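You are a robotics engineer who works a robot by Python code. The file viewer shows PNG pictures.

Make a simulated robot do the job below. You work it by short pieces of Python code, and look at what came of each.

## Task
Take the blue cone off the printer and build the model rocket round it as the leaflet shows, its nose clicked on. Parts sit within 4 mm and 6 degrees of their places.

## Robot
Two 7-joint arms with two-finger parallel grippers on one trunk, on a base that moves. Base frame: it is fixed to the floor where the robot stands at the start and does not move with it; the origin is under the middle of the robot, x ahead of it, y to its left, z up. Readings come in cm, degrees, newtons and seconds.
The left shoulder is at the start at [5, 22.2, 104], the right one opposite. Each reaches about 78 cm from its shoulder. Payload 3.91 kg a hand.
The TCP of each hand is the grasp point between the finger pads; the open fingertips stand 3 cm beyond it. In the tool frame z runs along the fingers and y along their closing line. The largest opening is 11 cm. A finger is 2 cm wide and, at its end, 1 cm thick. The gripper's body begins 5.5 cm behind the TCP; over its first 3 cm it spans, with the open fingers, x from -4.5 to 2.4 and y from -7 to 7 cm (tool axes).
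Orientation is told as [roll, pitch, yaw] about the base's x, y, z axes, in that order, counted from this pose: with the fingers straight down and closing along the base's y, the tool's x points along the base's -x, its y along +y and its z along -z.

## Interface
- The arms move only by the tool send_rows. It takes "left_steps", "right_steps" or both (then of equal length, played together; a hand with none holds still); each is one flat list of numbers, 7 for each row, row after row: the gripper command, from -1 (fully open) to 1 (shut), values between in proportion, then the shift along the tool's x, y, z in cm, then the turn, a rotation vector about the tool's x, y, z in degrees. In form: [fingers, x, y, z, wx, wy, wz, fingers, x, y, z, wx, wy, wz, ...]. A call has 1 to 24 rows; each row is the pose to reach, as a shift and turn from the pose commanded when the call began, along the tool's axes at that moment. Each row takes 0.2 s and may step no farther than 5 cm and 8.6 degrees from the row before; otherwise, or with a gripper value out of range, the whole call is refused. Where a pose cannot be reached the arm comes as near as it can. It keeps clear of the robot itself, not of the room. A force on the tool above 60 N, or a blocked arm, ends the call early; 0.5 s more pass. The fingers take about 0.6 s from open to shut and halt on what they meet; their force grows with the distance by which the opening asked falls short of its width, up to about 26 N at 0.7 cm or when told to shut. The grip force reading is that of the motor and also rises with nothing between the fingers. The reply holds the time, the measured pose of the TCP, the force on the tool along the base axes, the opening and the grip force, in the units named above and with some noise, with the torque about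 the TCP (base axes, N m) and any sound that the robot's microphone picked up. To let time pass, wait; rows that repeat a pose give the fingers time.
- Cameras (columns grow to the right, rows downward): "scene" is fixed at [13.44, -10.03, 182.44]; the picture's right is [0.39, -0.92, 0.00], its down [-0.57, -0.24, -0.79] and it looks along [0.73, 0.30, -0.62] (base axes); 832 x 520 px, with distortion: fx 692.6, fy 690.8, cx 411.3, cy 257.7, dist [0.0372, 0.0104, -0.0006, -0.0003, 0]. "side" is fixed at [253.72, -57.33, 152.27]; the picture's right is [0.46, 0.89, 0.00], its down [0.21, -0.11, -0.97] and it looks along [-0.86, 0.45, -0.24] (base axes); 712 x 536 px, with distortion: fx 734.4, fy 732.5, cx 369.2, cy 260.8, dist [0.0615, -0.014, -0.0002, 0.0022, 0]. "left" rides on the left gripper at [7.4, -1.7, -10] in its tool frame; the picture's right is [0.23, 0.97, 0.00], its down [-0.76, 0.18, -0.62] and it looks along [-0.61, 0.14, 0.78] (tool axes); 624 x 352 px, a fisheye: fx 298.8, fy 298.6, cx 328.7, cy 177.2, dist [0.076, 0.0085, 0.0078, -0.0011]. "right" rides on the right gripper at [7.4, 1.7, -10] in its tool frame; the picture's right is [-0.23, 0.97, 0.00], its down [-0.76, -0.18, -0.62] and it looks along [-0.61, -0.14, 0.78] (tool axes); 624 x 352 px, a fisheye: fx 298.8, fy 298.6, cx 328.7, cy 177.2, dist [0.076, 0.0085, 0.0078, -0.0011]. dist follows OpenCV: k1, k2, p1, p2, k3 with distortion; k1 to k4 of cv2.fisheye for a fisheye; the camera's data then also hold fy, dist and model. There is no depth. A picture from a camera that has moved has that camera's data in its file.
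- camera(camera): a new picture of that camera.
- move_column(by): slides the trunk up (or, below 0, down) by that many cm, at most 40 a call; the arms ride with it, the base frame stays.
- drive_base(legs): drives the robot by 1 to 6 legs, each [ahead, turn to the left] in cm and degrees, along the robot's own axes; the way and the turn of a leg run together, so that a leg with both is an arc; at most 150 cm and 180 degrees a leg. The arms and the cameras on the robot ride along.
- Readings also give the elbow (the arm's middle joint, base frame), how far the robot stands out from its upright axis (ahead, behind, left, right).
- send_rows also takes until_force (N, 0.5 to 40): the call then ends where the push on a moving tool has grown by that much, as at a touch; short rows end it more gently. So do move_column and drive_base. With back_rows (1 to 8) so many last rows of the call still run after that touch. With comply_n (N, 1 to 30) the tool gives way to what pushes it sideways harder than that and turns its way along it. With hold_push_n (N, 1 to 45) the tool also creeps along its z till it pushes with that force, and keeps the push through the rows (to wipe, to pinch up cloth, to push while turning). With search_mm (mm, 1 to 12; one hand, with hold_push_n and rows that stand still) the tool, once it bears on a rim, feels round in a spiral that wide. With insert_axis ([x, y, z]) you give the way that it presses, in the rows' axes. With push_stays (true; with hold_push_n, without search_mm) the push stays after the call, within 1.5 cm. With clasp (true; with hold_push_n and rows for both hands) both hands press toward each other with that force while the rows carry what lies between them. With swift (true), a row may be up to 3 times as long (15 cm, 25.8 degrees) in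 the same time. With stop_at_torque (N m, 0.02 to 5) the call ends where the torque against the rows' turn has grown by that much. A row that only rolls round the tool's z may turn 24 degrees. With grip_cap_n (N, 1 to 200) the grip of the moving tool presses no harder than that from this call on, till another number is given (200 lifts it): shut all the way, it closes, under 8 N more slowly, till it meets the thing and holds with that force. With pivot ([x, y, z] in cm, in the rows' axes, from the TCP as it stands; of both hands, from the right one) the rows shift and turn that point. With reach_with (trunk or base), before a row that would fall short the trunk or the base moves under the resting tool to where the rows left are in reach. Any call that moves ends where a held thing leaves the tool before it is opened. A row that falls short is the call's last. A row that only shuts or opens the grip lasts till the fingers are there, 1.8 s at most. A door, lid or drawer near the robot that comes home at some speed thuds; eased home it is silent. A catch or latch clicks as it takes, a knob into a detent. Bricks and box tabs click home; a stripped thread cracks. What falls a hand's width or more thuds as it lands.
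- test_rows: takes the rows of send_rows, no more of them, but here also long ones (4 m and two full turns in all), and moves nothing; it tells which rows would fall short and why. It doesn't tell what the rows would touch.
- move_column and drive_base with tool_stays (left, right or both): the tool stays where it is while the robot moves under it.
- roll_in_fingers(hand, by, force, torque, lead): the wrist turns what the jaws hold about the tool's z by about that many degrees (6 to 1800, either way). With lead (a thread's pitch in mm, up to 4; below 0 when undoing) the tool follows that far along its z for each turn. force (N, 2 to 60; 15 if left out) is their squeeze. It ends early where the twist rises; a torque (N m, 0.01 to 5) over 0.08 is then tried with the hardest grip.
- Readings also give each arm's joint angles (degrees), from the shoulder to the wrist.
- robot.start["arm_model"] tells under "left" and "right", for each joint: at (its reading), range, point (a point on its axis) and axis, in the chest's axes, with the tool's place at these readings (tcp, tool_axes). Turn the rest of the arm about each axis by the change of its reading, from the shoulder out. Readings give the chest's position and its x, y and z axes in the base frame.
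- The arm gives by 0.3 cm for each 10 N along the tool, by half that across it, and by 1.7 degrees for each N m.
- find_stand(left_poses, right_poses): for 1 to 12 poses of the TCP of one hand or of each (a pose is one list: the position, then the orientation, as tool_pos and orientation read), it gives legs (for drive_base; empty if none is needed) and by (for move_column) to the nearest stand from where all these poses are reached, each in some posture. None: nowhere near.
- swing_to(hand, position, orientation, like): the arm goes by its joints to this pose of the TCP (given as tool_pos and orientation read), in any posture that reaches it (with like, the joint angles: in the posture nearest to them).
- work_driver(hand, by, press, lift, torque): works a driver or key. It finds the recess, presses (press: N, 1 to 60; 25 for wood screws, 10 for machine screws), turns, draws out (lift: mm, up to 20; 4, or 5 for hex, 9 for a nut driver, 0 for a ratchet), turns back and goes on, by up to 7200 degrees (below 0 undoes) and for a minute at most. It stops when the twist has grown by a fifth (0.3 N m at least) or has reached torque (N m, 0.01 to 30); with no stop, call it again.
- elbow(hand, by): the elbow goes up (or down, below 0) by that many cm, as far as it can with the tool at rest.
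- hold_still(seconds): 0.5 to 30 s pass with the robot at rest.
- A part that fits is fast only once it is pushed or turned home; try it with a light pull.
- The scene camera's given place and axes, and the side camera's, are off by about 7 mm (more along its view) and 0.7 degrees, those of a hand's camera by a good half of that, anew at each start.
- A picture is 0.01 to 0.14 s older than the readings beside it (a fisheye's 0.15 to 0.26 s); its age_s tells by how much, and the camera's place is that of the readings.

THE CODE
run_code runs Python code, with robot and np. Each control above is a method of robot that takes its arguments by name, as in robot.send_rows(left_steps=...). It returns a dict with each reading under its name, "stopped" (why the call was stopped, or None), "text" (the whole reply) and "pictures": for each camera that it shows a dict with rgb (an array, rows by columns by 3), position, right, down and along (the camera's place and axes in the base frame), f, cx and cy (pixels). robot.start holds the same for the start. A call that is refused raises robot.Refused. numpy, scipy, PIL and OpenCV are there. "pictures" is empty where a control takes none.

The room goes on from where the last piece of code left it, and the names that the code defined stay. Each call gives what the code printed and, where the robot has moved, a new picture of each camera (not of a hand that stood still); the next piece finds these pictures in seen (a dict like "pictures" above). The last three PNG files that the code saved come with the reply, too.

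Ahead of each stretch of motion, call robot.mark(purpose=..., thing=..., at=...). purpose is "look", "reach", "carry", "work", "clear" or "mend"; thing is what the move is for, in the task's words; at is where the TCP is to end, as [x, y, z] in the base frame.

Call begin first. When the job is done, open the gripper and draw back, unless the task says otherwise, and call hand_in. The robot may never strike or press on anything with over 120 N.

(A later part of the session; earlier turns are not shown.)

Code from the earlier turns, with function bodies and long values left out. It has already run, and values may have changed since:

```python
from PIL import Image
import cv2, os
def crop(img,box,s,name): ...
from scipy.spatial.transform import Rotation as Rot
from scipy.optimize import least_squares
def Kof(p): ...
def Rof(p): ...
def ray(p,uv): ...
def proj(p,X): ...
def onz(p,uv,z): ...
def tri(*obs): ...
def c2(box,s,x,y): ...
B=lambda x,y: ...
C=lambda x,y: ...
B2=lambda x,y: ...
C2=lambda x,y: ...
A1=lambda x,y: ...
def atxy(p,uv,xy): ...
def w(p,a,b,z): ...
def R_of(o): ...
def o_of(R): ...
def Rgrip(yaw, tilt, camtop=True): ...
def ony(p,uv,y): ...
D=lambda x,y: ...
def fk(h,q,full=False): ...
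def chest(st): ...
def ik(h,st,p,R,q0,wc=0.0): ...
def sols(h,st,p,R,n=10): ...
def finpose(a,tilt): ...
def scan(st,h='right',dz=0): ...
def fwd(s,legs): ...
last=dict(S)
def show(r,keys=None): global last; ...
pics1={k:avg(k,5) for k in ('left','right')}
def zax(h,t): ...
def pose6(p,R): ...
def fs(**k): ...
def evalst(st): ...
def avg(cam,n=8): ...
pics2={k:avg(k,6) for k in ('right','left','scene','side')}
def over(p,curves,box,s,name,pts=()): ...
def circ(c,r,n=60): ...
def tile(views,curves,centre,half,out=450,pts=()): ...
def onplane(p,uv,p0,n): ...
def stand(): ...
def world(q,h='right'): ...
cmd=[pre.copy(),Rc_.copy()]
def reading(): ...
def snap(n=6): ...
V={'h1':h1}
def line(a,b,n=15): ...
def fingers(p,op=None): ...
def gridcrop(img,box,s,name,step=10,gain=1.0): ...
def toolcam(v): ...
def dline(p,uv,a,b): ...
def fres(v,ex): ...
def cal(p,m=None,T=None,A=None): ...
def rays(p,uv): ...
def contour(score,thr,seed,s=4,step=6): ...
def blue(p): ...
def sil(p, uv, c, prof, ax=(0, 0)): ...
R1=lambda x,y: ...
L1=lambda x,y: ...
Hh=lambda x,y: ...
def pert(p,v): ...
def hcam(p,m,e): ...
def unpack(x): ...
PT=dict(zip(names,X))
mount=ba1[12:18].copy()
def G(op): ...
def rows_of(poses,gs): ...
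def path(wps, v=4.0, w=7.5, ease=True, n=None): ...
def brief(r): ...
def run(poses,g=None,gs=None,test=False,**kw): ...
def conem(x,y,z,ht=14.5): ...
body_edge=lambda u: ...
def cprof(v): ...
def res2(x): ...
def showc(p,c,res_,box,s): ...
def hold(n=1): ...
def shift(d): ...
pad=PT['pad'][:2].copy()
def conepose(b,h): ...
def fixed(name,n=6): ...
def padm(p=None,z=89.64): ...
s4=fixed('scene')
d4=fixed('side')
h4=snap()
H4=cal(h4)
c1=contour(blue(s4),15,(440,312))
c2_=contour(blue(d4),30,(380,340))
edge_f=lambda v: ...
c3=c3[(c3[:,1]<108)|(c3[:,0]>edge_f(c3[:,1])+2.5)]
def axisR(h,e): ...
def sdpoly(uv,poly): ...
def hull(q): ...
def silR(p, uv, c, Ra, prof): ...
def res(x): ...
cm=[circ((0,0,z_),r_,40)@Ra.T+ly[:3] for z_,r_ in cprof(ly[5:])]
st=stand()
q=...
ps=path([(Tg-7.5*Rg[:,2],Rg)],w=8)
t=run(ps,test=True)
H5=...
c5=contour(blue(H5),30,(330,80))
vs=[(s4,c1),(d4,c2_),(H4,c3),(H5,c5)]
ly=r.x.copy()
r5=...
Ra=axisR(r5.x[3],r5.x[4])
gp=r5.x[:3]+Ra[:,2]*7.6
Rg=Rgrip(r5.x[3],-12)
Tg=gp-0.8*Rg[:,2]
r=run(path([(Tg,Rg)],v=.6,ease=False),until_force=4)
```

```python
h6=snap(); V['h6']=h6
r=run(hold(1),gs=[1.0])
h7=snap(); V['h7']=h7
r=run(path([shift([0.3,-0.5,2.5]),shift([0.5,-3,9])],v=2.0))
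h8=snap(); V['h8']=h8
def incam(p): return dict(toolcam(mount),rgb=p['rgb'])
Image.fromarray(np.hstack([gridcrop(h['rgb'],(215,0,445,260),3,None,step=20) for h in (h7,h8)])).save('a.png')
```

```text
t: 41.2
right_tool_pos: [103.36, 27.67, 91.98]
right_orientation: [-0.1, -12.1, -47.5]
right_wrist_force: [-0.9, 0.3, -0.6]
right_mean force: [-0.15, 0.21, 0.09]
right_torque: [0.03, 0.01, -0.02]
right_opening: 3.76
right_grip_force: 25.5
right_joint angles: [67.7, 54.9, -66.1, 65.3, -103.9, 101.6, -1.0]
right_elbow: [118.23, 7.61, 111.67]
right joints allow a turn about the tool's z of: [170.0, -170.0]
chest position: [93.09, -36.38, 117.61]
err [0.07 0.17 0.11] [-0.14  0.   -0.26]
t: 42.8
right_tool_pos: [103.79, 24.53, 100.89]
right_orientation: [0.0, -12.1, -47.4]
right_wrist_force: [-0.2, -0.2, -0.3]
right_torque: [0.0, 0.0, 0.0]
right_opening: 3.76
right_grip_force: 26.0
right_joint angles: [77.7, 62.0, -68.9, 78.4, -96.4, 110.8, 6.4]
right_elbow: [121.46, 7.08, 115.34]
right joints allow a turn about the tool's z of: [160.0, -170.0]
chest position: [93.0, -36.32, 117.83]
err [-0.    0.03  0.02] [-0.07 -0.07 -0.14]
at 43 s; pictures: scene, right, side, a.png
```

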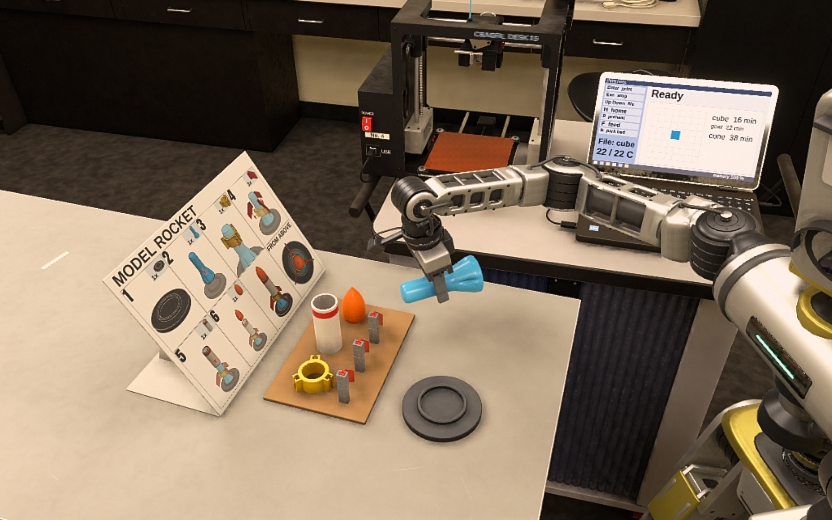

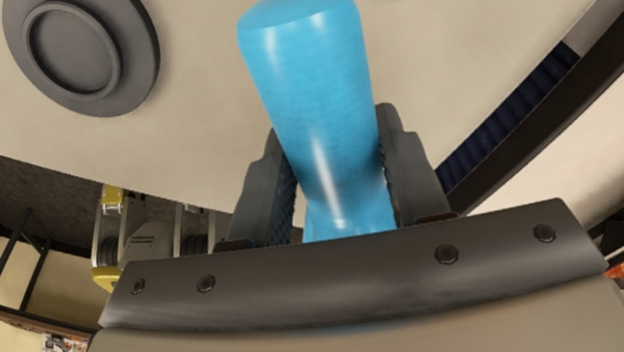

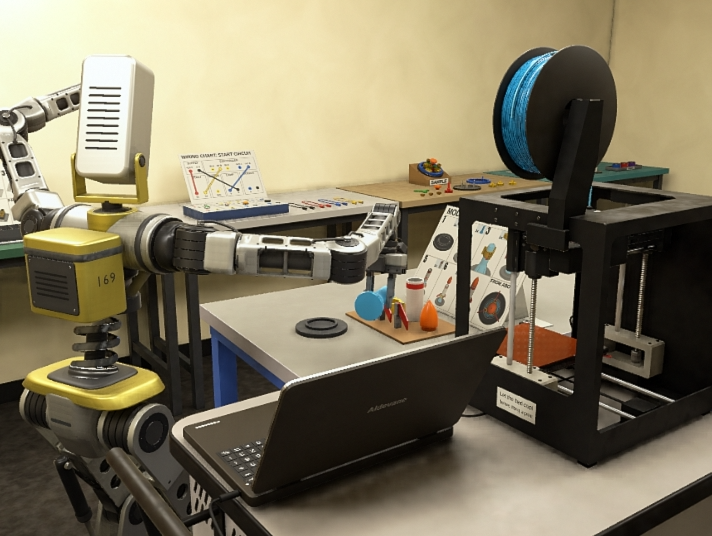

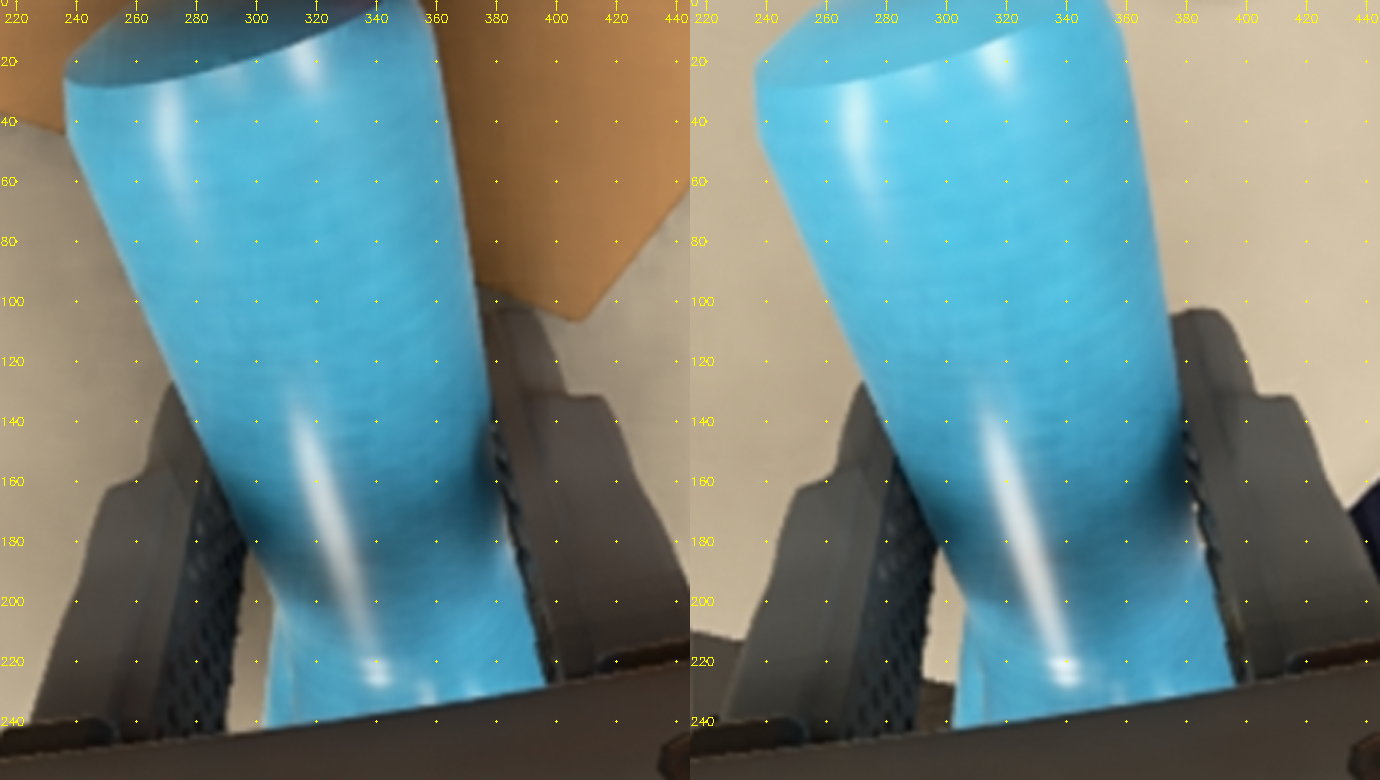

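```python
cb_t=h7['A'].T@(r5.x[:3]-h7['T']); cb_t[1]=0; tc=90-12.1+2.35; print(cb_t,tc)
Tend,Rend=conepose([*pad,91.1],183)
ps=path([([100,21,102],Rgrip(152,20)),([93,18,101.5],Rgrip(172,58)),(Tend,Rend)],v=2.2,w=5.5)
print(len(ps),[round((p+R@cb_t)[2],1) for p,R in ps])
t=run(ps[:24],test=True)
if 'every row' in t['text']:
    r=run(ps)
    h9=snap(); V['h9']=h9; H9=cal(h9); s9=fixed('scene'); d9=fixed('side')
    b=H9['T']+H9['A']@cb_t; print(b)
    cm=[circ(b+[0,0,z_],r_) for z_,r_ in cprof(ly[5:])]
    Image.fromarray(tile([s9,d9],padm()+cm,(*pad,96),12,out=750)).save('b.png')
```

```text
[-7.54  0.    2.21] 80.25
21 [np.float64(100.1), np.float64(99.7), np.float64(99.4), np.float64(99.0), np.float64(98.5), np.float64(98.1), np.float64(97.6), np.float64(97.1), np.float64(96.6), np.float64(96.1), np.float64(95.7), np.float64(95.2), np.float64(94.8), np.float64(94.5), np.float64(94.1), np.float64(93.8), np.float64(93.3), np.float64(92.7), np.float64(92.0), np.float64(91.3), np.float64(91.1)]
21 every row is in reach
t: 47.4
right_tool_pos: [87.51, 16.94, 99.04]
right_orientation: [-1.3, 80.4, 1.7]
right_wrist_force: [0.0, 0.8, -1.1]
right_torque: [-0.01, 0.04, 0.02]
right_opening: 3.76
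right_grip_force: 26.2
right_joint angles: [43.1, 75.1, -64.6, 99.6, -5.8, 34.9, -107.3]
right_elbow: [128.25, 1.86, 111.32]
right joints allow a turn about the tool's z of: [310.0, -100.0]
chest position: [92.99, -36.27, 117.73]
err [0.   0.18 0.14] [-0.22  0.14 -0.02]
[86.59 16.86 91.24]
at 47 s; pictures: scene, right, side, b.png
```

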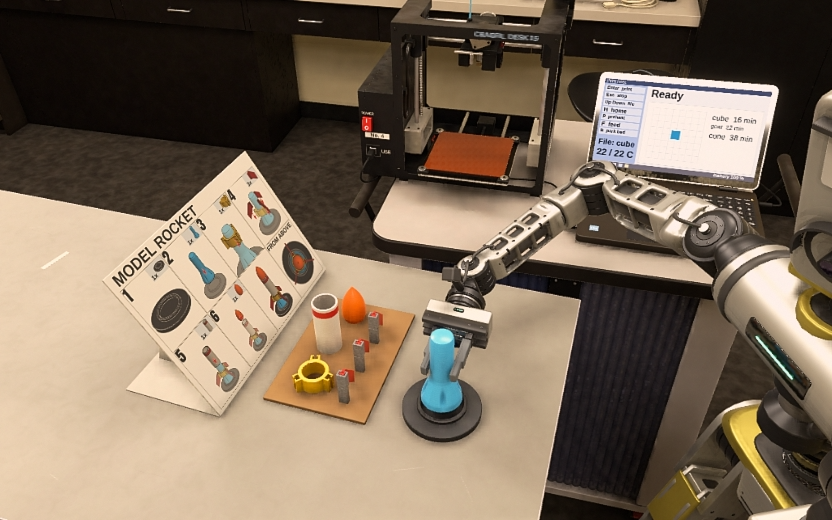

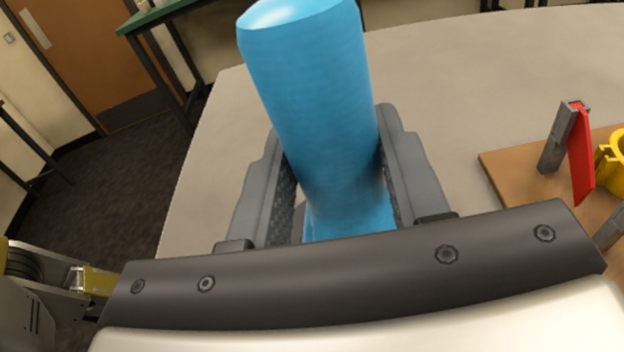

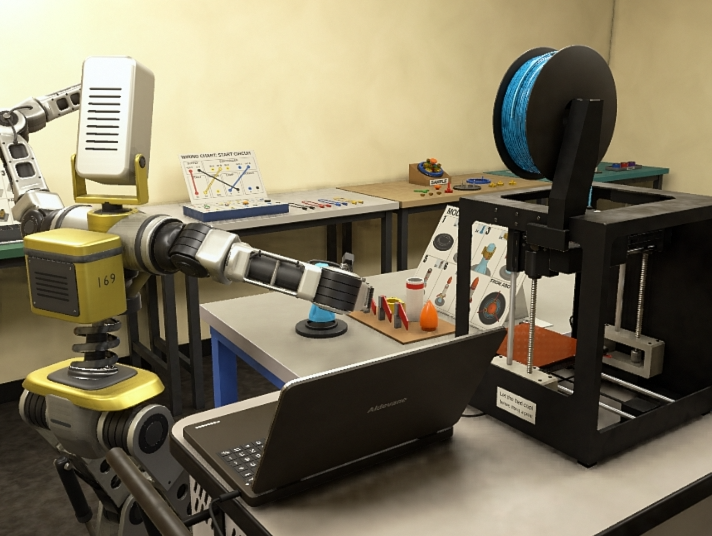

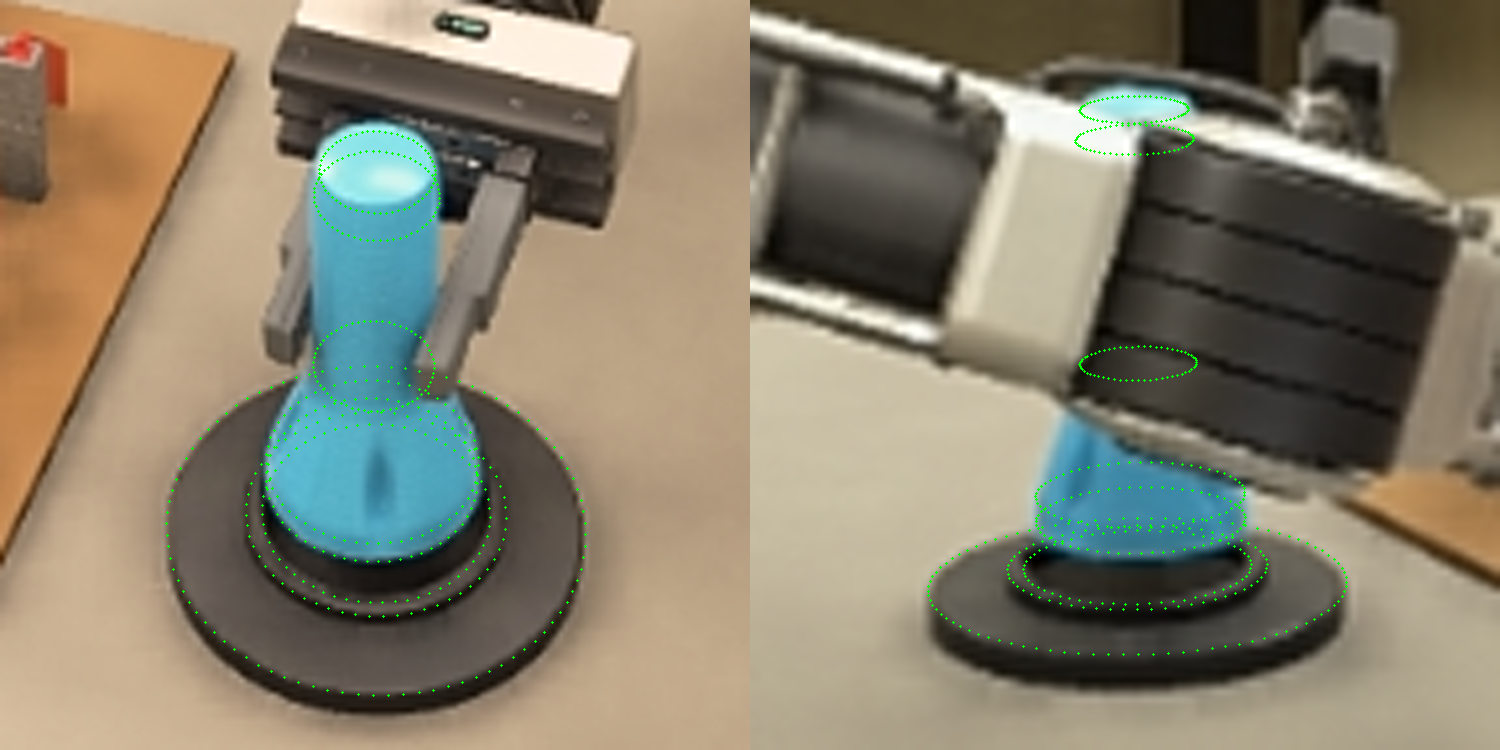

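```python
def lum(p): return p['rgb'].astype(float).mean(2)
def refine(score,c,half=2.5):
    # move contour points to the steepest slope along the normal
    from scipy.ndimage import map_coordinates as mc, gaussian_filter as gf
    sm=gf(score.astype(float),0.6); gy,gx=np.gradient(gf(score.astype(float),1.0)); n=np.c_[mc(gx,c.T[::-1],order=1),mc(gy,c.T[::-1],order=1)]; n/=np.linalg.norm(n,axis=1)[:,None]+1e-9
    t=np.arange(-half,half+.01,.1); Q=c[:,None]+t[None,:,None]*n[:,None]; v=mc(sm,[Q[...,1],Q[...,0]],order=3); g_=np.gradient(v,axis=1)
    return c+n*t[g_.argmax(1)][:,None]
PV=[(s4,(441,405),150),(d4,(320,327),125),(H4,(228,140),125),(H5,(90,90),140),(cal(h8),(70,50),130),(cal(pics1['right']),(397,92),150),(cal(pics2['right']),(252,131),150)]
pcs=[]
for p,sd_,th in PV:
    c=contour(-lum(p),-th,sd_); 
    if p is PV[-1][0]: c=c[(c[:,0]>226)&(c[:,1]<135)|(c[:,0]>240)&(c[:,1]<160)]
    c=refine(-lum(p),c); pcs.append((p,c))
    r=least_squares(lambda x:silR(p,c,np.r_[x[:2],88.05],np.eye(3),[(0,x[2]),(1.0,x[2])]),[*pad,6.85],loss='soft_l1'); print(r.x,np.std(r.fun).round(2),len(c))
r=least_squares(lambda x:np.concatenate([silR(p,c,x[:3],np.eye(3),[(0,x[3]),(x[4],x[3])]) for p,c in pcs]),[*pad,88.05,6.85,1.0],loss='soft_l1'); print('all',r.x,np.std(r.fun))
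r=least_squares(lambda x:np.concatenate([silR(p,c,x[:3],np.eye(3),[(0,x[3]),(x[4],x[3])]) for p,c in pcs[:2]]),[*pad,88.05,6.85,1.0],loss='soft_l1'); print('fixed',r.x,np.std(r.fun)); padfix=r.x.copy()
ca=refine(blue(s9),contour(blue(s9),25,(441,395)),1.5); ca=ca[(ca[:,1]<352)|(ca[:,1]>381)]
cd9=refine(blue(d9),contour(blue(d9),30,(321,316)),1.5); cd9=cd9[(cd9[:,1]>313)|((cd9[:,0]<313)&(cd9[:,1]>308))]
def tiltR(a,b): return Rot.from_rotvec(np.radians([a,b,0])).as_matrix()
ch9=contour(blue(H9),25,(310,60)); ch9=refine(blue(H9),ch9[ch9[:,1]<135],1.5)
for nm,vs in (('fixed',[(s9,ca),(d9,cd9)]),('all',[(s9,ca),(d9,cd9),(H9,ch9)])):
    r=least_squares(lambda x:np.r_[np.concatenate([silR(p,c,x[:3],tiltR(x[3],x[4]),cprof(x[5:])) for p,c in vs]),(x[5:]-[3.42,1.9,.9,5.3,14.1,1.72])/.05],[*b,0,0,3.42,1.9,.9,5.3,14.1,1.72],loss='soft_l1'); print(nm,r.x,np.std(r.fun))
```

```text
[86.4  16.4   7.05] 1.16 172
[87.09 16.46  6.86] 0.19 79
[87.01 16.2   7.07] 1.64 177
[87.26 17.34  6.83] 1.69 292
[86.61 16.32  7.07] 2.4 215
[86.68 16.77  6.91] 1.15 137
Traceback (most recent call last):
  File "code39", line 15, in <module>
    r=least_squares(lambda x:silR(p,c,np.r_[x[:2],88.05],np.eye(3),[(0,x[2]),(1.0,x[2])]),[*pad,6.85],loss='soft_l1'); print(r.x,np.std(r.fun).round(2),len(c))
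  File "code39", line 15, in <lambda>
    r=least_squares(lambda x:silR(p,c,np.r_[x[:2],88.05],np.eye(3),[(0,x[2]),(1.0,x[2])]),[*pad,6.85],loss='soft_l1'); print(r.x,np.std(r.fun).round(2),len(c))
                             ~~~~^^^^^^^^^^^^^^^^^^^^^^^^^^^^^^^^^^^^^^^^^^^^^^^^^^^^^^^^
  File "code34", line 9, in silR
    d=rays(p,uv); w_=d.mean(0); w_/=np.linalg.norm(w_); e1=np.cross(w_,[0.3,0.5,0.8]); e1/=np.linalg.norm(e1); e2=np.cross(w_,e1)
  File "code24", line 14, in rays
    d=np.c_[n.reshape(-1,2),np.ones(len(pt))]@Rof(p); return d/np.linalg.norm(d,axis=1)[:,None]
            ^^^^^^^^^
AttributeError: 'NoneType' object has no attribute 'reshape'
at 47 s; pictures: none, as the robot has not moved
```

```python
from scipy.ndimage import map_coordinates as mc, gaussian_filter as gf
def findedges(p,X,Tn,half,sign=0,score=None,sig=0.6,minstr=2.0):
    u=proj(p,X); t=proj(p,X+0.01*Tn)-u; t/=np.linalg.norm(t,axis=1)[:,None]+1e-12; n=np.c_[t[:,1],-t[:,0]]
    s=np.arange(-half-.2,half+.21,.1); Q=u[:,None]+s[None,:,None]*n[:,None]
    ch=[score] if score is not None else [p['rgb'][...,k].astype(float) for k in range(3)]
    G_=[]
    for c in ch:
        sm=gf(c,sig); v=sum(mc(sm,[Q[...,1]+a*t[:,1:2],Q[...,0]+a*t[:,0:1]],order=3,mode='nearest') for a in (-.7,0,.7))/3; G_.append(np.gradient(v,axis=1)*10)
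    g_=np.sqrt(np.mean(np.square(G_),0)) if np.all(np.array(sign)==0) else np.mean(G_,0)*np.reshape(sign,(-1,1))
    i=g_.argmax(1); H_,W_=p['rgb'].shape[:2]
    ok=(i>1)&(i<len(s)-2)&(g_.max(1)>minstr)&(u[:,0]>2)&(u[:,1]>2)&(u[:,0]<W_-3)&(u[:,1]<H_-3)
    return u+n*s[i][:,None],n,ok
def track(model,x0,views,halves=(3,2,1.5),prior=None,verbose=True,camf=None):
    # model(x,p) -> points, tangents, keep-mask ; the same points for every x
    x=np.array(x0,float)
    for half in halves:
        M=[]
        for i,p in enumerate(views):
            q=camf(x,i) if camf else p; X,Tn,keep=model(x,p); e,n,ok=findedges(q,X,Tn,half); M.append((e,n,ok&keep))
        def res(x):
            r=[(((proj(camf(x,i) if camf else p,model(x,p)[0])-e)*n).sum(1))[ok] for i,(p,(e,n,ok)) in enumerate(zip(views,M))]
            return np.concatenate(r+([prior(x)] if prior else []))
        r=least_squares(res,x,loss='cauchy',f_scale=0.5); x=r.x
    if verbose: print(x,'med',np.median(np.abs(r.fun)).round(2),'n',[int(m[2].sum()) for m in M])
    return x
def ring(c,r,n=90):
    a=np.linspace(0,2*np.pi,n,endpoint=False); N=np.c_[np.cos(a),np.sin(a),0*a]; return np.array(c)+r*N,np.c_[-np.sin(a),np.cos(a),0*a],N
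def padmodel(x,p):
    cx,cy,z,R,h,ro,ri=x; out=[]; v=p['position'][:2]-pad; v=np.r_[v/np.linalg.norm(v),0]
    X,T_,N=ring((cx,cy,z),R,120); out.append((X,T_,np.ones(120,bool)))
    X,T_,N=ring((cx,cy,z+h),ro); out.append((X,T_,N@v>0.3))
    X,T_,N=ring((cx,cy,z+h),ri); out.append((X,T_,N@v<-0.3))
    return [np.concatenate(a) for a in zip(*out)]
pv=[s4,d4,H4,H5,cal(h8),cal(pics1['right']),cal(pics2['right'])]
xp=track(padmodel,[*pad,89.05,6.85,.6,4.25,3.72],pv)
for p in pv: track(lambda x,p:padmodel(np.r_[x,xp[2:]],p),xp[:2],[p])
xf=track(lambda x,p:padmodel(np.r_[x,xp[3:]],p),xp[:3],pv[:2])
ca=refine(blue(s9),contour(blue(s9),25,(441,395)),1.5); ca=ca[(ca[:,1]<352)|(ca[:,1]>381)]
cd9=refine(blue(d9),contour(blue(d9),30,(321,316)),1.5); cd9=cd9[(cd9[:,1]>313)|((cd9[:,0]<313)&(cd9[:,1]>308))]
def tiltR(a,b): return Rot.from_rotvec(np.radians([a,b,0])).as_matrix()
ch9=contour(blue(H9),25,(310,60)); ch9=refine(blue(H9),ch9[ch9[:,1]<135],1.5)
for nm,vs in (('fixed',[(s9,ca),(d9,cd9)]),('all',[(s9,ca),(d9,cd9),(H9,ch9)])):
    r=least_squares(lambda x:np.r_[np.concatenate([silR(p,c,x[:3],tiltR(x[3],x[4]),cprof(x[5:])) for p,c in vs]),(x[5:]-[3.42,1.9,.9,5.3,14.1,1.72])/.05],[*b,0,0,3.42,1.9,.9,5.3,14.1,1.72],loss='soft_l1'); print(nm,r.x,np.std(r.fun))
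```

```text
[86.59 16.78 88.88  6.89  0.71  4.05  3.89] med 0.4 n [185, 186, 150, 92, 86, 192, 188]
[86.57 16.74] med 0.23 n [183]
[86.52 16.71] med 0.11 n [185]
[86.61 16.52] med 0.28 n [166]
[86.57 16.85] med 0.38 n [88]
[86.58 16.74] med 0.39 n [85]
[86.66 16.91] med 0.2 n [192]
[86.67 16.8 ] med 0.2 n [189]
[86.55 16.73 88.9 ] med 0.19 n [182, 186]
fixed [86.67 16.88 91.09 -0.81  1.46  3.43  1.94  0.9   5.29 14.1   1.73] 0.6750249398419514
all [86.63 16.83 91.16 -0.69  0.8   3.43  1.88  0.9   5.29 14.15  1.77] 0.6804401306297657
at 47 s; pictures: none, as the robot has not moved
```

```python
pad=np.array([86.58,16.75])
robot.mark(purpose='carry',thing='blue cone',at=[87.4,16.65,96.7])
r=run([shift([-.06,-.08,-.5]),shift([-.1,-.12,-1.0])]+[shift([-.1,-.12,-z]) for z in (1.4,1.7,1.95,2.15,2.35,2.55,2.75)],until_force=3)
s10=fixed('scene'); d10=fixed('side'); T_,A_=reading(); b=T_+A_@cb_t; print(b)
cm=[circ(b+[0,0,z_],r_) for z_,r_ in cprof(ly[5:])]
Image.fromarray(tile([s10,d10],[],(*pad,94),10,out=750)).save('b.png')
```

```text
t: 49.2
right_tool_pos: [87.42, 16.74, 97.17]
right_orientation: [-1.0, 80.4, 1.8]
right_wrist_force: [-0.5, 0.1, 0.3]
right_torque: [0.02, 0.03, 0.05]
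right_opening: 3.76
right_grip_force: 25.9
right_joint angles: [40.5, 73.5, -64.0, 98.0, -4.8, 35.2, -110.6]
right_elbow: [128.15, 1.64, 110.72]
right joints allow a turn about the tool's z of: [310.0, -100.0]
chest position: [92.98, -36.27, 117.73]
stopped in row 7 (right hand): the force on the tool changed by as much as was asked; the commanded pose now lies on the row's line, as far along as the tool got
[86.5  16.67 89.37]
at 49 s; pictures: scene, right, side, b.png
```

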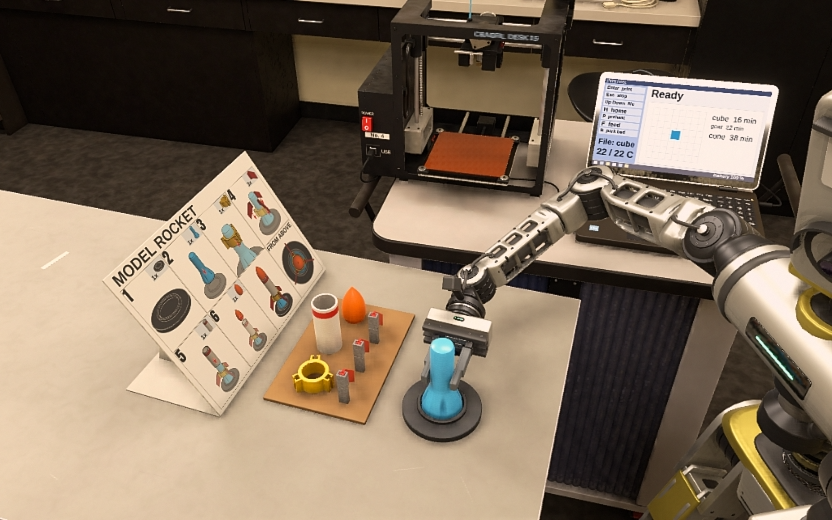

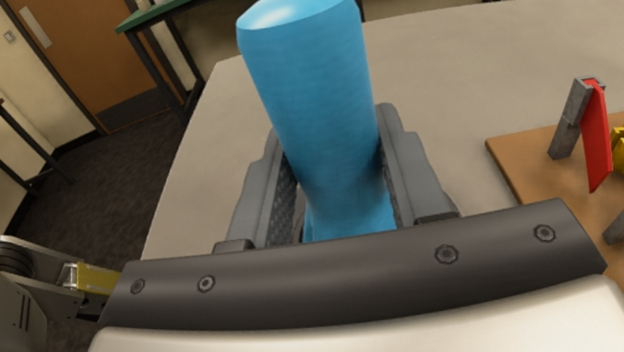

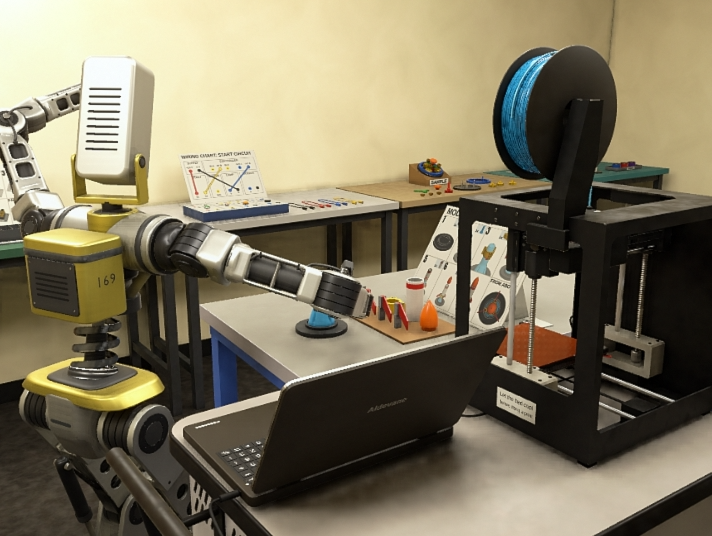

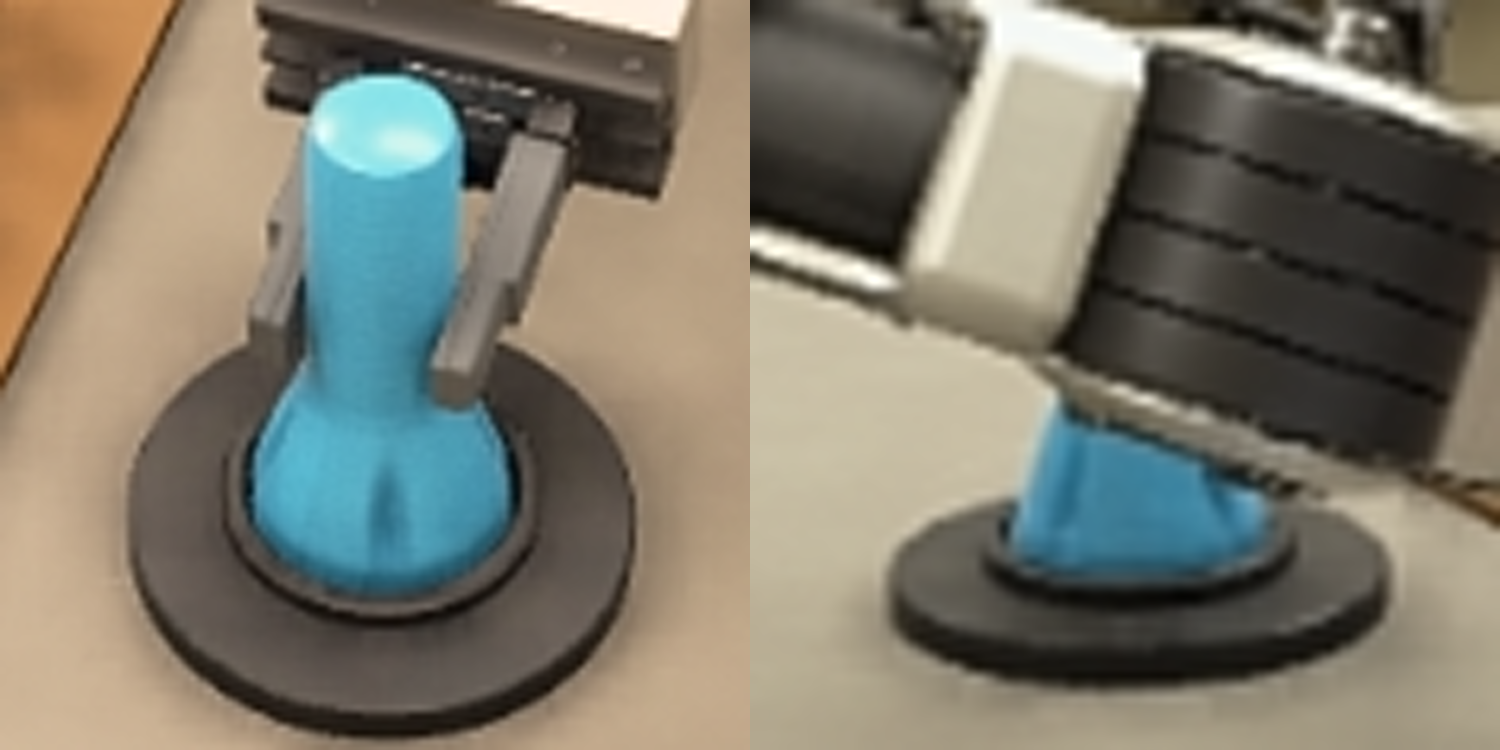

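```python
tcam=toolcam(mount)
def onx(uv,x): o,d=ray(tcam,uv); return o+d*(x-o[0])/d[0]
print('body corners',onx((561,197),2.3),onx((126,262),2.3),onx((608,265),2.3),onx((98,325),2.3),'step',onx((500,117),.92),onx((178,177),.92),'carriage',onx((572,186.5),1.1))
def boxpts(lo,hi,st=0.5):
    ax=[np.linspace(a,b,max(2,int((b-a)/st)+2)) for a,b in zip(lo,hi)]; g=np.array(np.meshgrid(*ax,indexing='ij')).reshape(3,-1).T
    return g[((g==np.array(lo))|(g==np.array(hi))).any(1)]
_fix={'body':boxpts((-2.4,-5.6,-10),(2.4,5.6,-5.5)),'block':boxpts((-4.5,-1.6,-9),(-2.4,1.6,-5.5)),'cam':boxpts((5.8,0,-13),(9.8,3.6,-8.8)),'bracket':boxpts((2.4,0,-13.5),(7,2.5,-11)),
      'wrist':np.concatenate([circ((0,0,z),4.3,24) for z in np.arange(-23,-10,1.5)])}
def gpts(op):
    d=dict(_fix)
    for s,n in ((1,'fR'),(-1,'fL')):
        q=np.r_[boxpts((-1,op/2,0),(1,op/2+1,3),.3),boxpts((-1,op/2,-4.6),(1,op/2+1.5,0.3),.4),boxpts((-1.2,op/2,-5.5),(1.2,op/2+1.6,-4.6),.4)]; q[:,1]*=s; d[n]=q
    return d
def dcyl(X,c,r,z0,z1):
    a=np.hypot(X[:,0]-c[0],X[:,1]-c[1])-r; b=np.maximum(z0-X[:,2],X[:,2]-z1); return np.hypot(np.maximum(a,0),np.maximum(b,0))+np.minimum(np.maximum(a,b),0)
def dbox(X,c,yaw,lo,hi):
    Y=(X-np.r_[c[:2],0])@Rot.from_euler('z',yaw,degrees=True).as_matrix(); q=np.maximum(np.array(lo)-Y,Y-np.array(hi)); return np.linalg.norm(np.maximum(q,0),axis=1)+np.minimum(q.max(1),0)
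OB={'table':lambda X:X[:,2]-88.46,'tube':lambda X:dcyl(X,PT['tube'],2.42,88,99.75),'nose':lambda X:np.minimum(dcyl(X,PT['nose'],2.4,88,93.5),dcyl(X,PT['nose'],1.3,88,96.6)),
 'cone':lambda X:np.minimum(dcyl(X,pad,1.95,89,103.5),dcyl(X,pad,3.4,89,92)),
 'leaflet':lambda X:-(X-np.array([77,49.6,88.1]))@np.array([-.07,.83,-.55])}
for k in ('p1','p2','p3'):
    OB[k]=lambda X,k=k:dbox(X,PT[k],4.7,(-.7,-.8,88),(.7,.8,95.45))
    OB['fin'+k[1]]=lambda X,k=k:np.maximum(dbox(X,PT[k],4.7,(0,-.2,89),(4.3,.2,95.4)),((X-PT[k])@np.array([.997*.7,.082*.7,.71])-.45))
def clear(poses,ops,skip=(),top=4):
    ops=np.broadcast_to(ops,len(poses)); out={}
    for i,((p,R),op) in enumerate(zip(poses,ops)):
        for n,q in gpts(op).items():
            X=q@R.T+p
            for k,f_ in OB.items():
                if k in skip: continue
                d=f_(X).min()
                if d<out.get((n,k),(9e9,))[0]: out[(n,k)]=(round(float(d),2),i)
    return sorted([(v[0],k,v[1]) for k,v in out.items()])[:top]
def colpose(c,h,t,off=0.45,back=2.3):
    R=Rgrip(h,t); return np.array(c,float)+off*R[:,1]-back*R[:,2],R
for h in (104,109,114):
    for t in (26,30):
        print(h,t,clear([colpose([83.63,39.7,90.95],h,t,.3)],7.8))
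```

```text
body corners [ 2.3   5.41 -5.59] [ 2.3  -5.38 -5.59] [ 2.3   5.39 -7.41] [ 2.3  -5.29 -7.47] step [0.92 6.78 0.09] [ 0.92 -6.99  0.18] carriage [ 1.1   6.99 -4.32]
104 26 [(0.82, ('body', 'tube'), 0), (0.91, ('fR', 'tube'), 0), (1.42, ('fL', 'table'), 0), (1.42, ('fR', 'table'), 0)]
104 30 [(0.91, ('fR', 'tube'), 0), (1.0, ('body', 'tube'), 0), (1.05, ('body', 'p1'), 0), (1.11, ('body', 'fin1'), 0)]
109 26 [(0.64, ('body', 'tube'), 0), (0.82, ('fR', 'tube'), 0), (0.98, ('block', 'p2'), 0), (1.42, ('fL', 'table'), 0)]
109 30 [(0.7, ('body', 'tube'), 0), (0.73, ('block', 'p2'), 0), (0.84, ('fR', 'tube'), 0), (1.0, ('fL', 'p1'), 0)]
114 26 [(0.5, ('body', 'tube'), 0), (0.59, ('block', 'p2'), 0), (0.6, ('fR', 'tube'), 0), (1.11, ('block', 'fin2'), 0)]
114 30 [(0.13, ('block', 'p2'), 0), (0.5, ('body', 'tube'), 0), (0.62, ('fR', 'tube'), 0), (0.69, ('fL', 'p1'), 0)]
at 49 s; pictures: none, as the robot has not moved
```

```python
Tc,Rcol=colpose([83.63,39.7,90.95],107,27,.3); prec=Tc-8.5*Rcol[:,2]+[0,0,1]
ps=path([(cmd[0]+[5,.3,1.5],Rgrip(182,77)),([94.5,21,104],Rgrip(158,56)),([89,30,104],Rgrip(122,35)),(prec,Rcol)],v=3.5,w=7.5)
ops=np.linspace(6.5,8.2,len(ps)); print(len(ps),clear(ps,ops)); t=run(ps,test=True)
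if 'every row' in t['text'] and clear(ps,ops)[0][0]>0.8:
    robot.mark(purpose='clear',thing='blue cone',at=[float(v) for v in cmd[0]+[5,.3,1.5]])
    r=run(hold(1),gs=[G(6.5)])
    robot.mark(purpose='reach',thing='yellow collar',at=[float(v) for v in Tc])
    r=run(ps,gs=[G(o) for o in ops])
    h11=snap(); V['h11']=h11; H11=cal(h11); s11=fixed('scene'); d11=fixed('side')
    gridcrop(h11['rgb'],(180,0,540,250),4,'a.png',step=20)
    Image.fromarray(tile([s11,d11],[],(*pad,95),10,out=750)).save('b.png')
```

```text
15 [(1.2, ('fR', 'cone'), 0), (1.39, ('fL', 'cone'), 0), (1.57, ('fR', 'tube'), 14), (3.07, ('fL', 'p1'), 14)]
15 every row is in reach
t: 49.9
right_tool_pos: [87.42, 16.74, 97.15]
right_orientation: [-1.1, 80.4, 1.8]
right_wrist_force: [-0.3, -0.3, 0.1]
right_mean force: [0.07, 0.09, 0.39]
right_torque: [0.01, 0.02, 0.01]
right_opening: 6.49
right_grip_force: 0.0
right_joint angles: [40.4, 73.5, -64.0, 98.0, -4.8, 35.2, -110.6]
right_elbow: [127.88, 1.89, 110.77]
right joints allow a turn about the tool's z of: [310.0, -100.0]
chest position: [92.98, -36.26, 117.73]
err [ 0.    0.   -0.02] [-0.02 -0.    0.1 ]
t: 53.4
right_tool_pos: [85.3, 34.96, 101.6]
right_orientation: [0.4, 27.1, -72.7]
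right_wrist_force: [0.9, -0.8, 0.0]
right_torque: [0.0, 0.05, 0.02]
right_opening: 8.06
right_grip_force: 0.1
right_joint angles: [73.7, 38.7, -57.5, 66.7, -127.7, 83.0, 37.1]
right_elbow: [110.08, 9.15, 112.01]
right joints allow a turn about the tool's z of: [150.0, -210.0]
chest position: [92.99, -36.26, 117.73]
err [-0.05 -0.14  0.03] [ 0.2  -0.31  0.12]
at 53 s; pictures: scene, right, side, a.png, b.png
```

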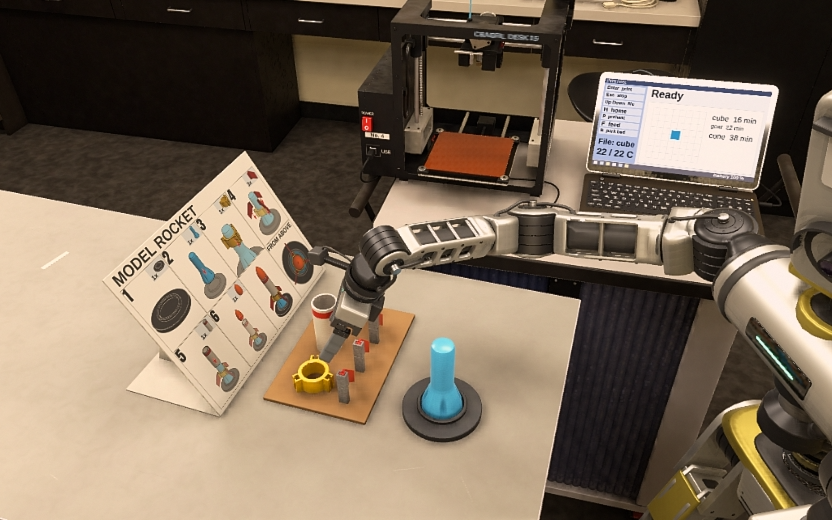

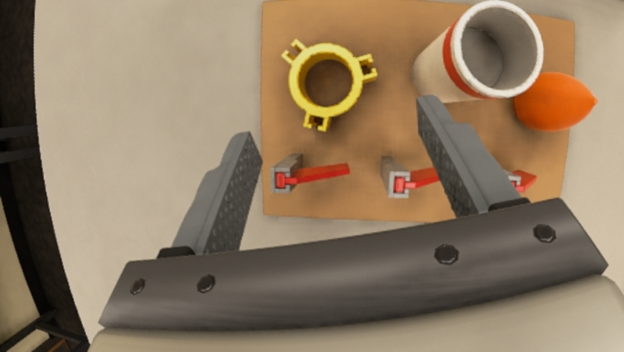

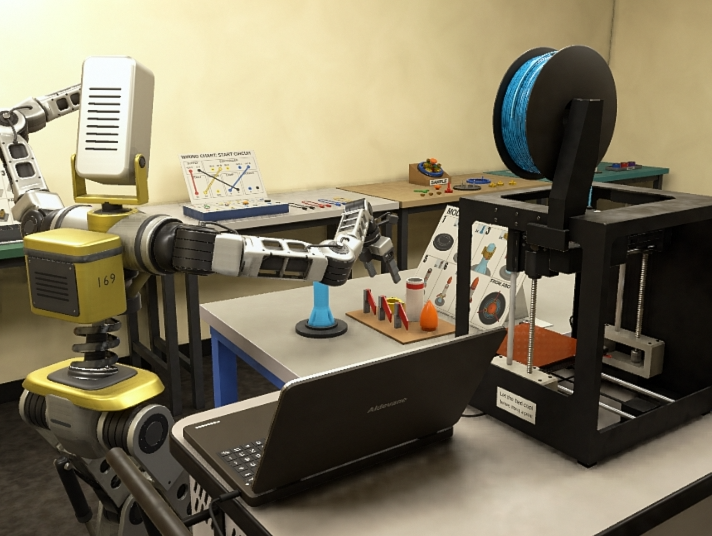

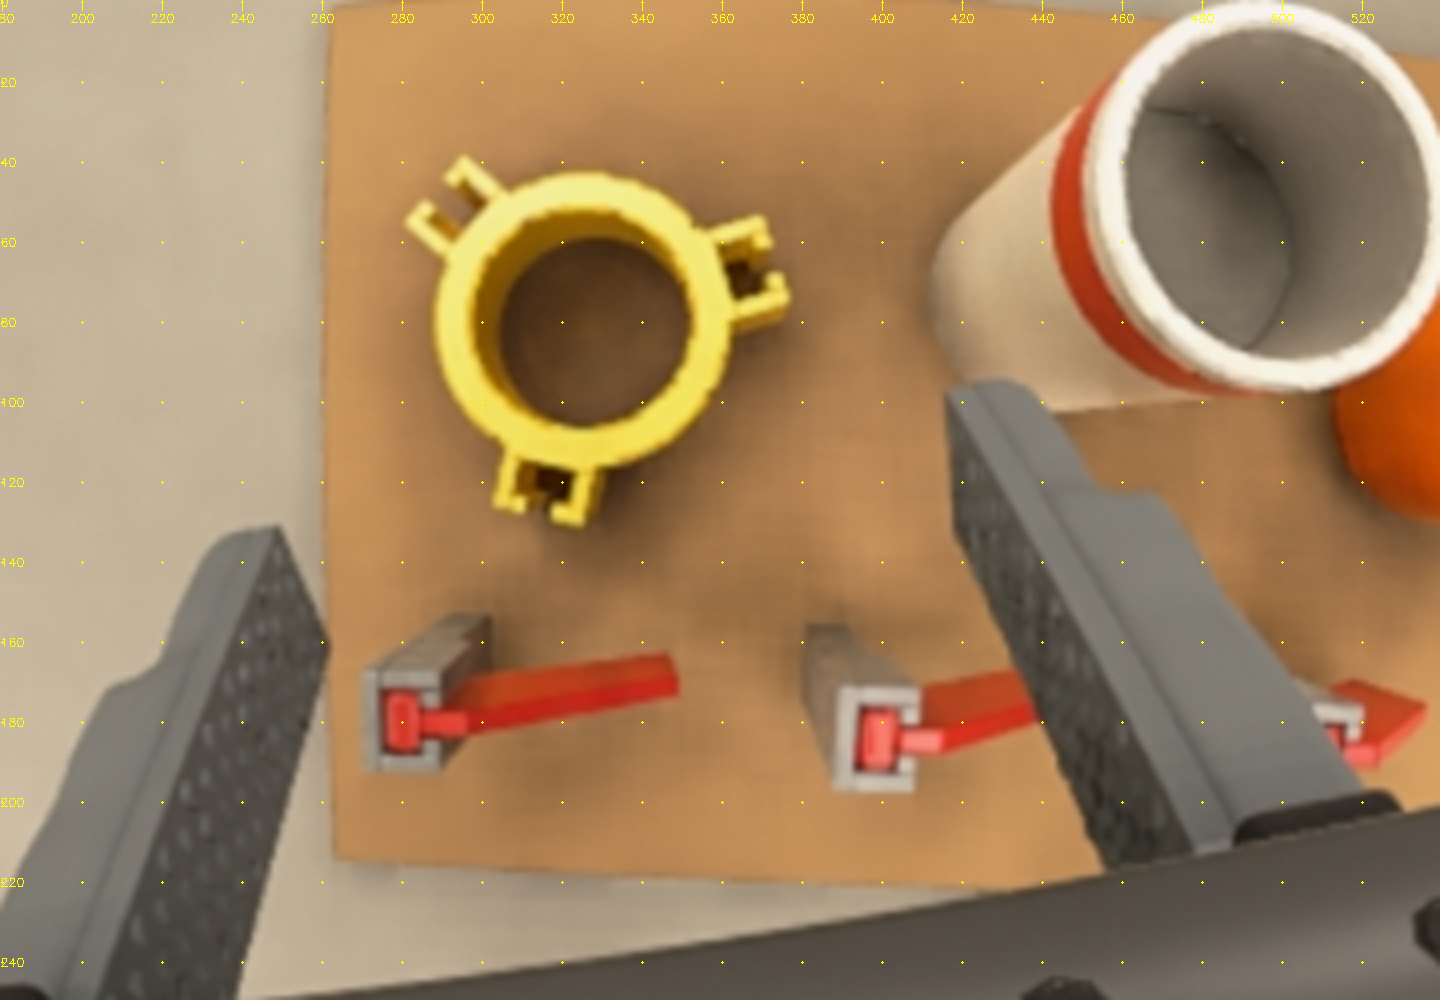

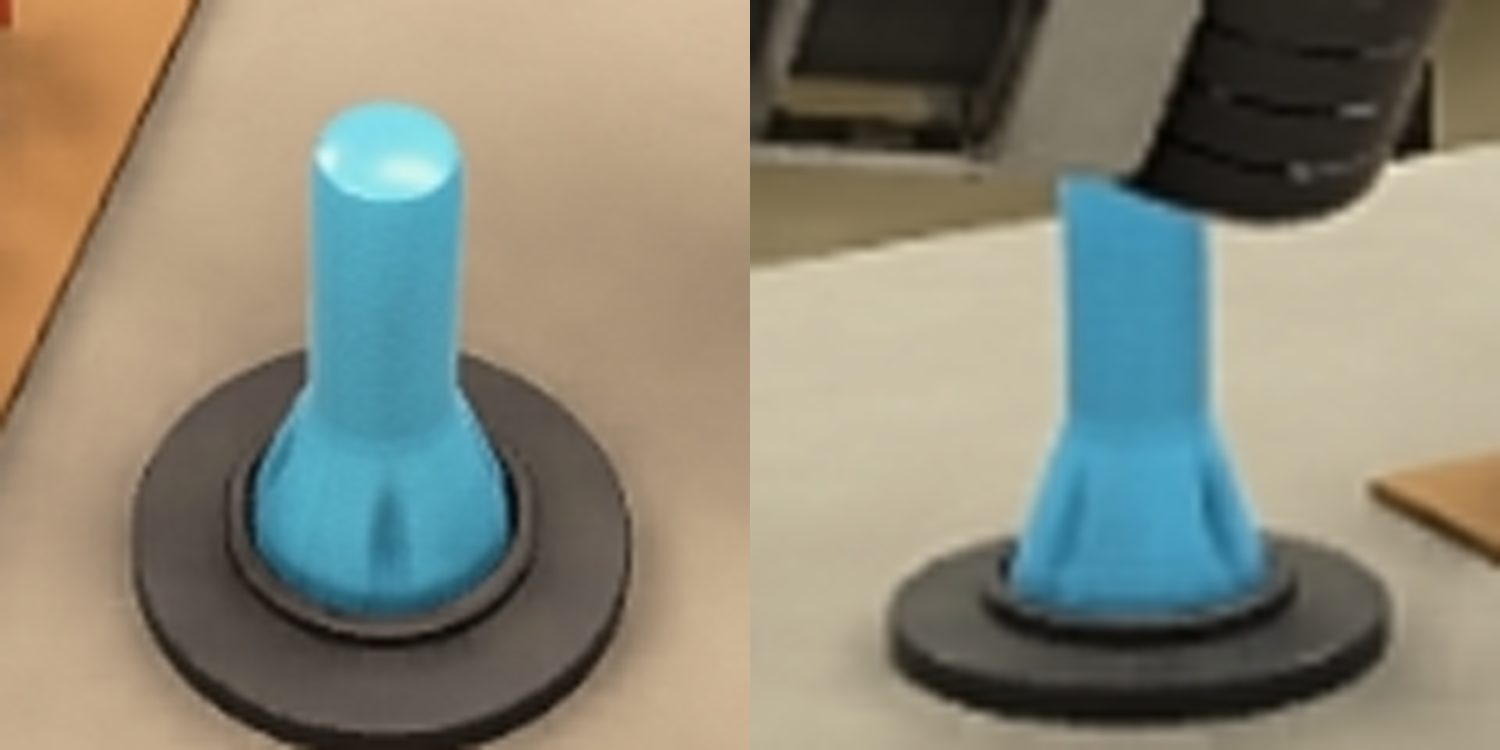

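```python
def segs(pts,n=6,m=.2):
    X=[];T_=[]
    for a,b in pts:
        a=np.array(a,float);b=np.array(b,float); X.append(a+(b-a)*np.linspace(m,1-m,n)[:,None]); T_.append(np.tile((b-a)/np.linalg.norm(b-a),(n,1)))
    return np.concatenate(X),np.concatenate(T_)
def Rz(a): return Rot.from_euler('z',a,degrees=True).as_matrix()
def collar_local(d,detail=True):
    ri,ro,hw,L,iw,li,sw=d; out=[]
    X,T_,N=ring((0,0,0),ri,72); out.append((X,T_,np.ones(72,bool)))
    X,T_,N=ring((0,0,0),ro,72); a=np.degrees(np.arctan2(N[:,1],N[:,0]))%120; out.append((X,T_,(a>24)&(a<96)))
    for k in range(3):
        S_=[]
        for s in (1,-1):
            S_+=[((ro,s*hw,0),(L,s*hw,0)),((L,s*hw,0),(L,s*sw,0))]
            if detail: S_+=[((ro,s*iw,0),(li,s*iw,0))]
        if detail: S_+=[((ro,-iw,0),(ro,iw,0))]
        X,T_=segs(S_,4,.25); out.append((X@Rz(120*k).T,T_@Rz(120*k).T,np.ones(len(X),bool)))
    return [np.concatenate(a) for a in zip(*out)]
def colmodel(x,p,detail=True):
    X,T_,k=collar_local(x[4:11],detail); return X@Rz(x[3]).T+x[:3],T_@Rz(x[3]).T,k
c0=onz(H11,(325,79.3),91.7); print(c0)
xc=track(lambda x,p:colmodel(np.r_[x[:2],91.7,x[2:]],p),[*c0[:2],24,2.02,2.72,.78,3.72,.5,3.42,.26],[H11],halves=(2.5,1.5,1.2),prior=lambda x:(x[-2:]-[3.42,.26])/.05)
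xc=np.r_[xc[:2],91.7,xc[2:]]
xm=track(lambda x,p:colmodel(np.r_[x,xc[10-1:]],p,False) if False else colmodel(np.r_[x[:8],xc[8:]],p,False),xc[:8],[H11,H4,s4,cal(pics1['right'])],halves=(2,1.5))
def overm(p,X,box,s,name=None): return over(p,[X],np.array(box),s,name)
a=overm(H11,colmodel(xc,H11)[0],(270,25,390,145),8)
b_=gridcrop(h11['rgb'],(375,160,435,220),16,None)
Image.fromarray(np.hstack([a,b_])).save('a.png')
# cone on the pad
ca=refine(blue(s11),contour(blue(s11),25,(441,400)),1.5); ca=ca[ca[:,1]<408]
cd9=refine(blue(d11),contour(blue(d11),30,(321,316)),1.5); cd9=cd9[(cd9[:,1]>289)&(cd9[:,1]<320)]
vs=[(s11,ca),(d11,cd9)]
r=least_squares(lambda x:np.r_[np.concatenate([silR(p,c,x[:3],np.eye(3),cprof(x[3:])) for p,c in vs]),(x[3:]-[3.42,1.9,.9,5.3,14.15,1.75])/.05],[*pad,89,3.42,1.9,.9,5.3,14.1,1.72],loss='soft_l1'); print('cone',r.x,np.std(r.fun)); cone_fix=r.x.copy()
print('flutes',[ (np.degrees(np.arctan2(*(onz(p,uv,91.6)[:2]-r.x[:2])[::-1])).round(),np.linalg.norm(onz(p,uv,91.6)[:2]-r.x[:2]).round(2)) for p,uv in [(s11,proj(s11,(*pad,95))[0]+(np.array([388,515])-375)*(2*(int(10*s11['f']/np.linalg.norm(np.r_[pad,95]-s11['position']))+1))/750)]])
```

```text
[83.39 39.33 91.7 ]
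[83.37 39.33 23.01  1.98  2.66  0.83  3.64  0.52  3.42  0.26] med 0.11 n [201]
[83.35 39.35 91.53 22.96  1.99  2.67  0.84  3.67] med 0.4 n [165, 141, 122, 106]
cone [86.62 16.76 89.34  3.44  1.92  0.9   5.3  14.16  1.77] 0.1813943506351255
flutes [(np.float64(-148.0), np.float64(1.96))]
at 53 s; pictures: a.png
```

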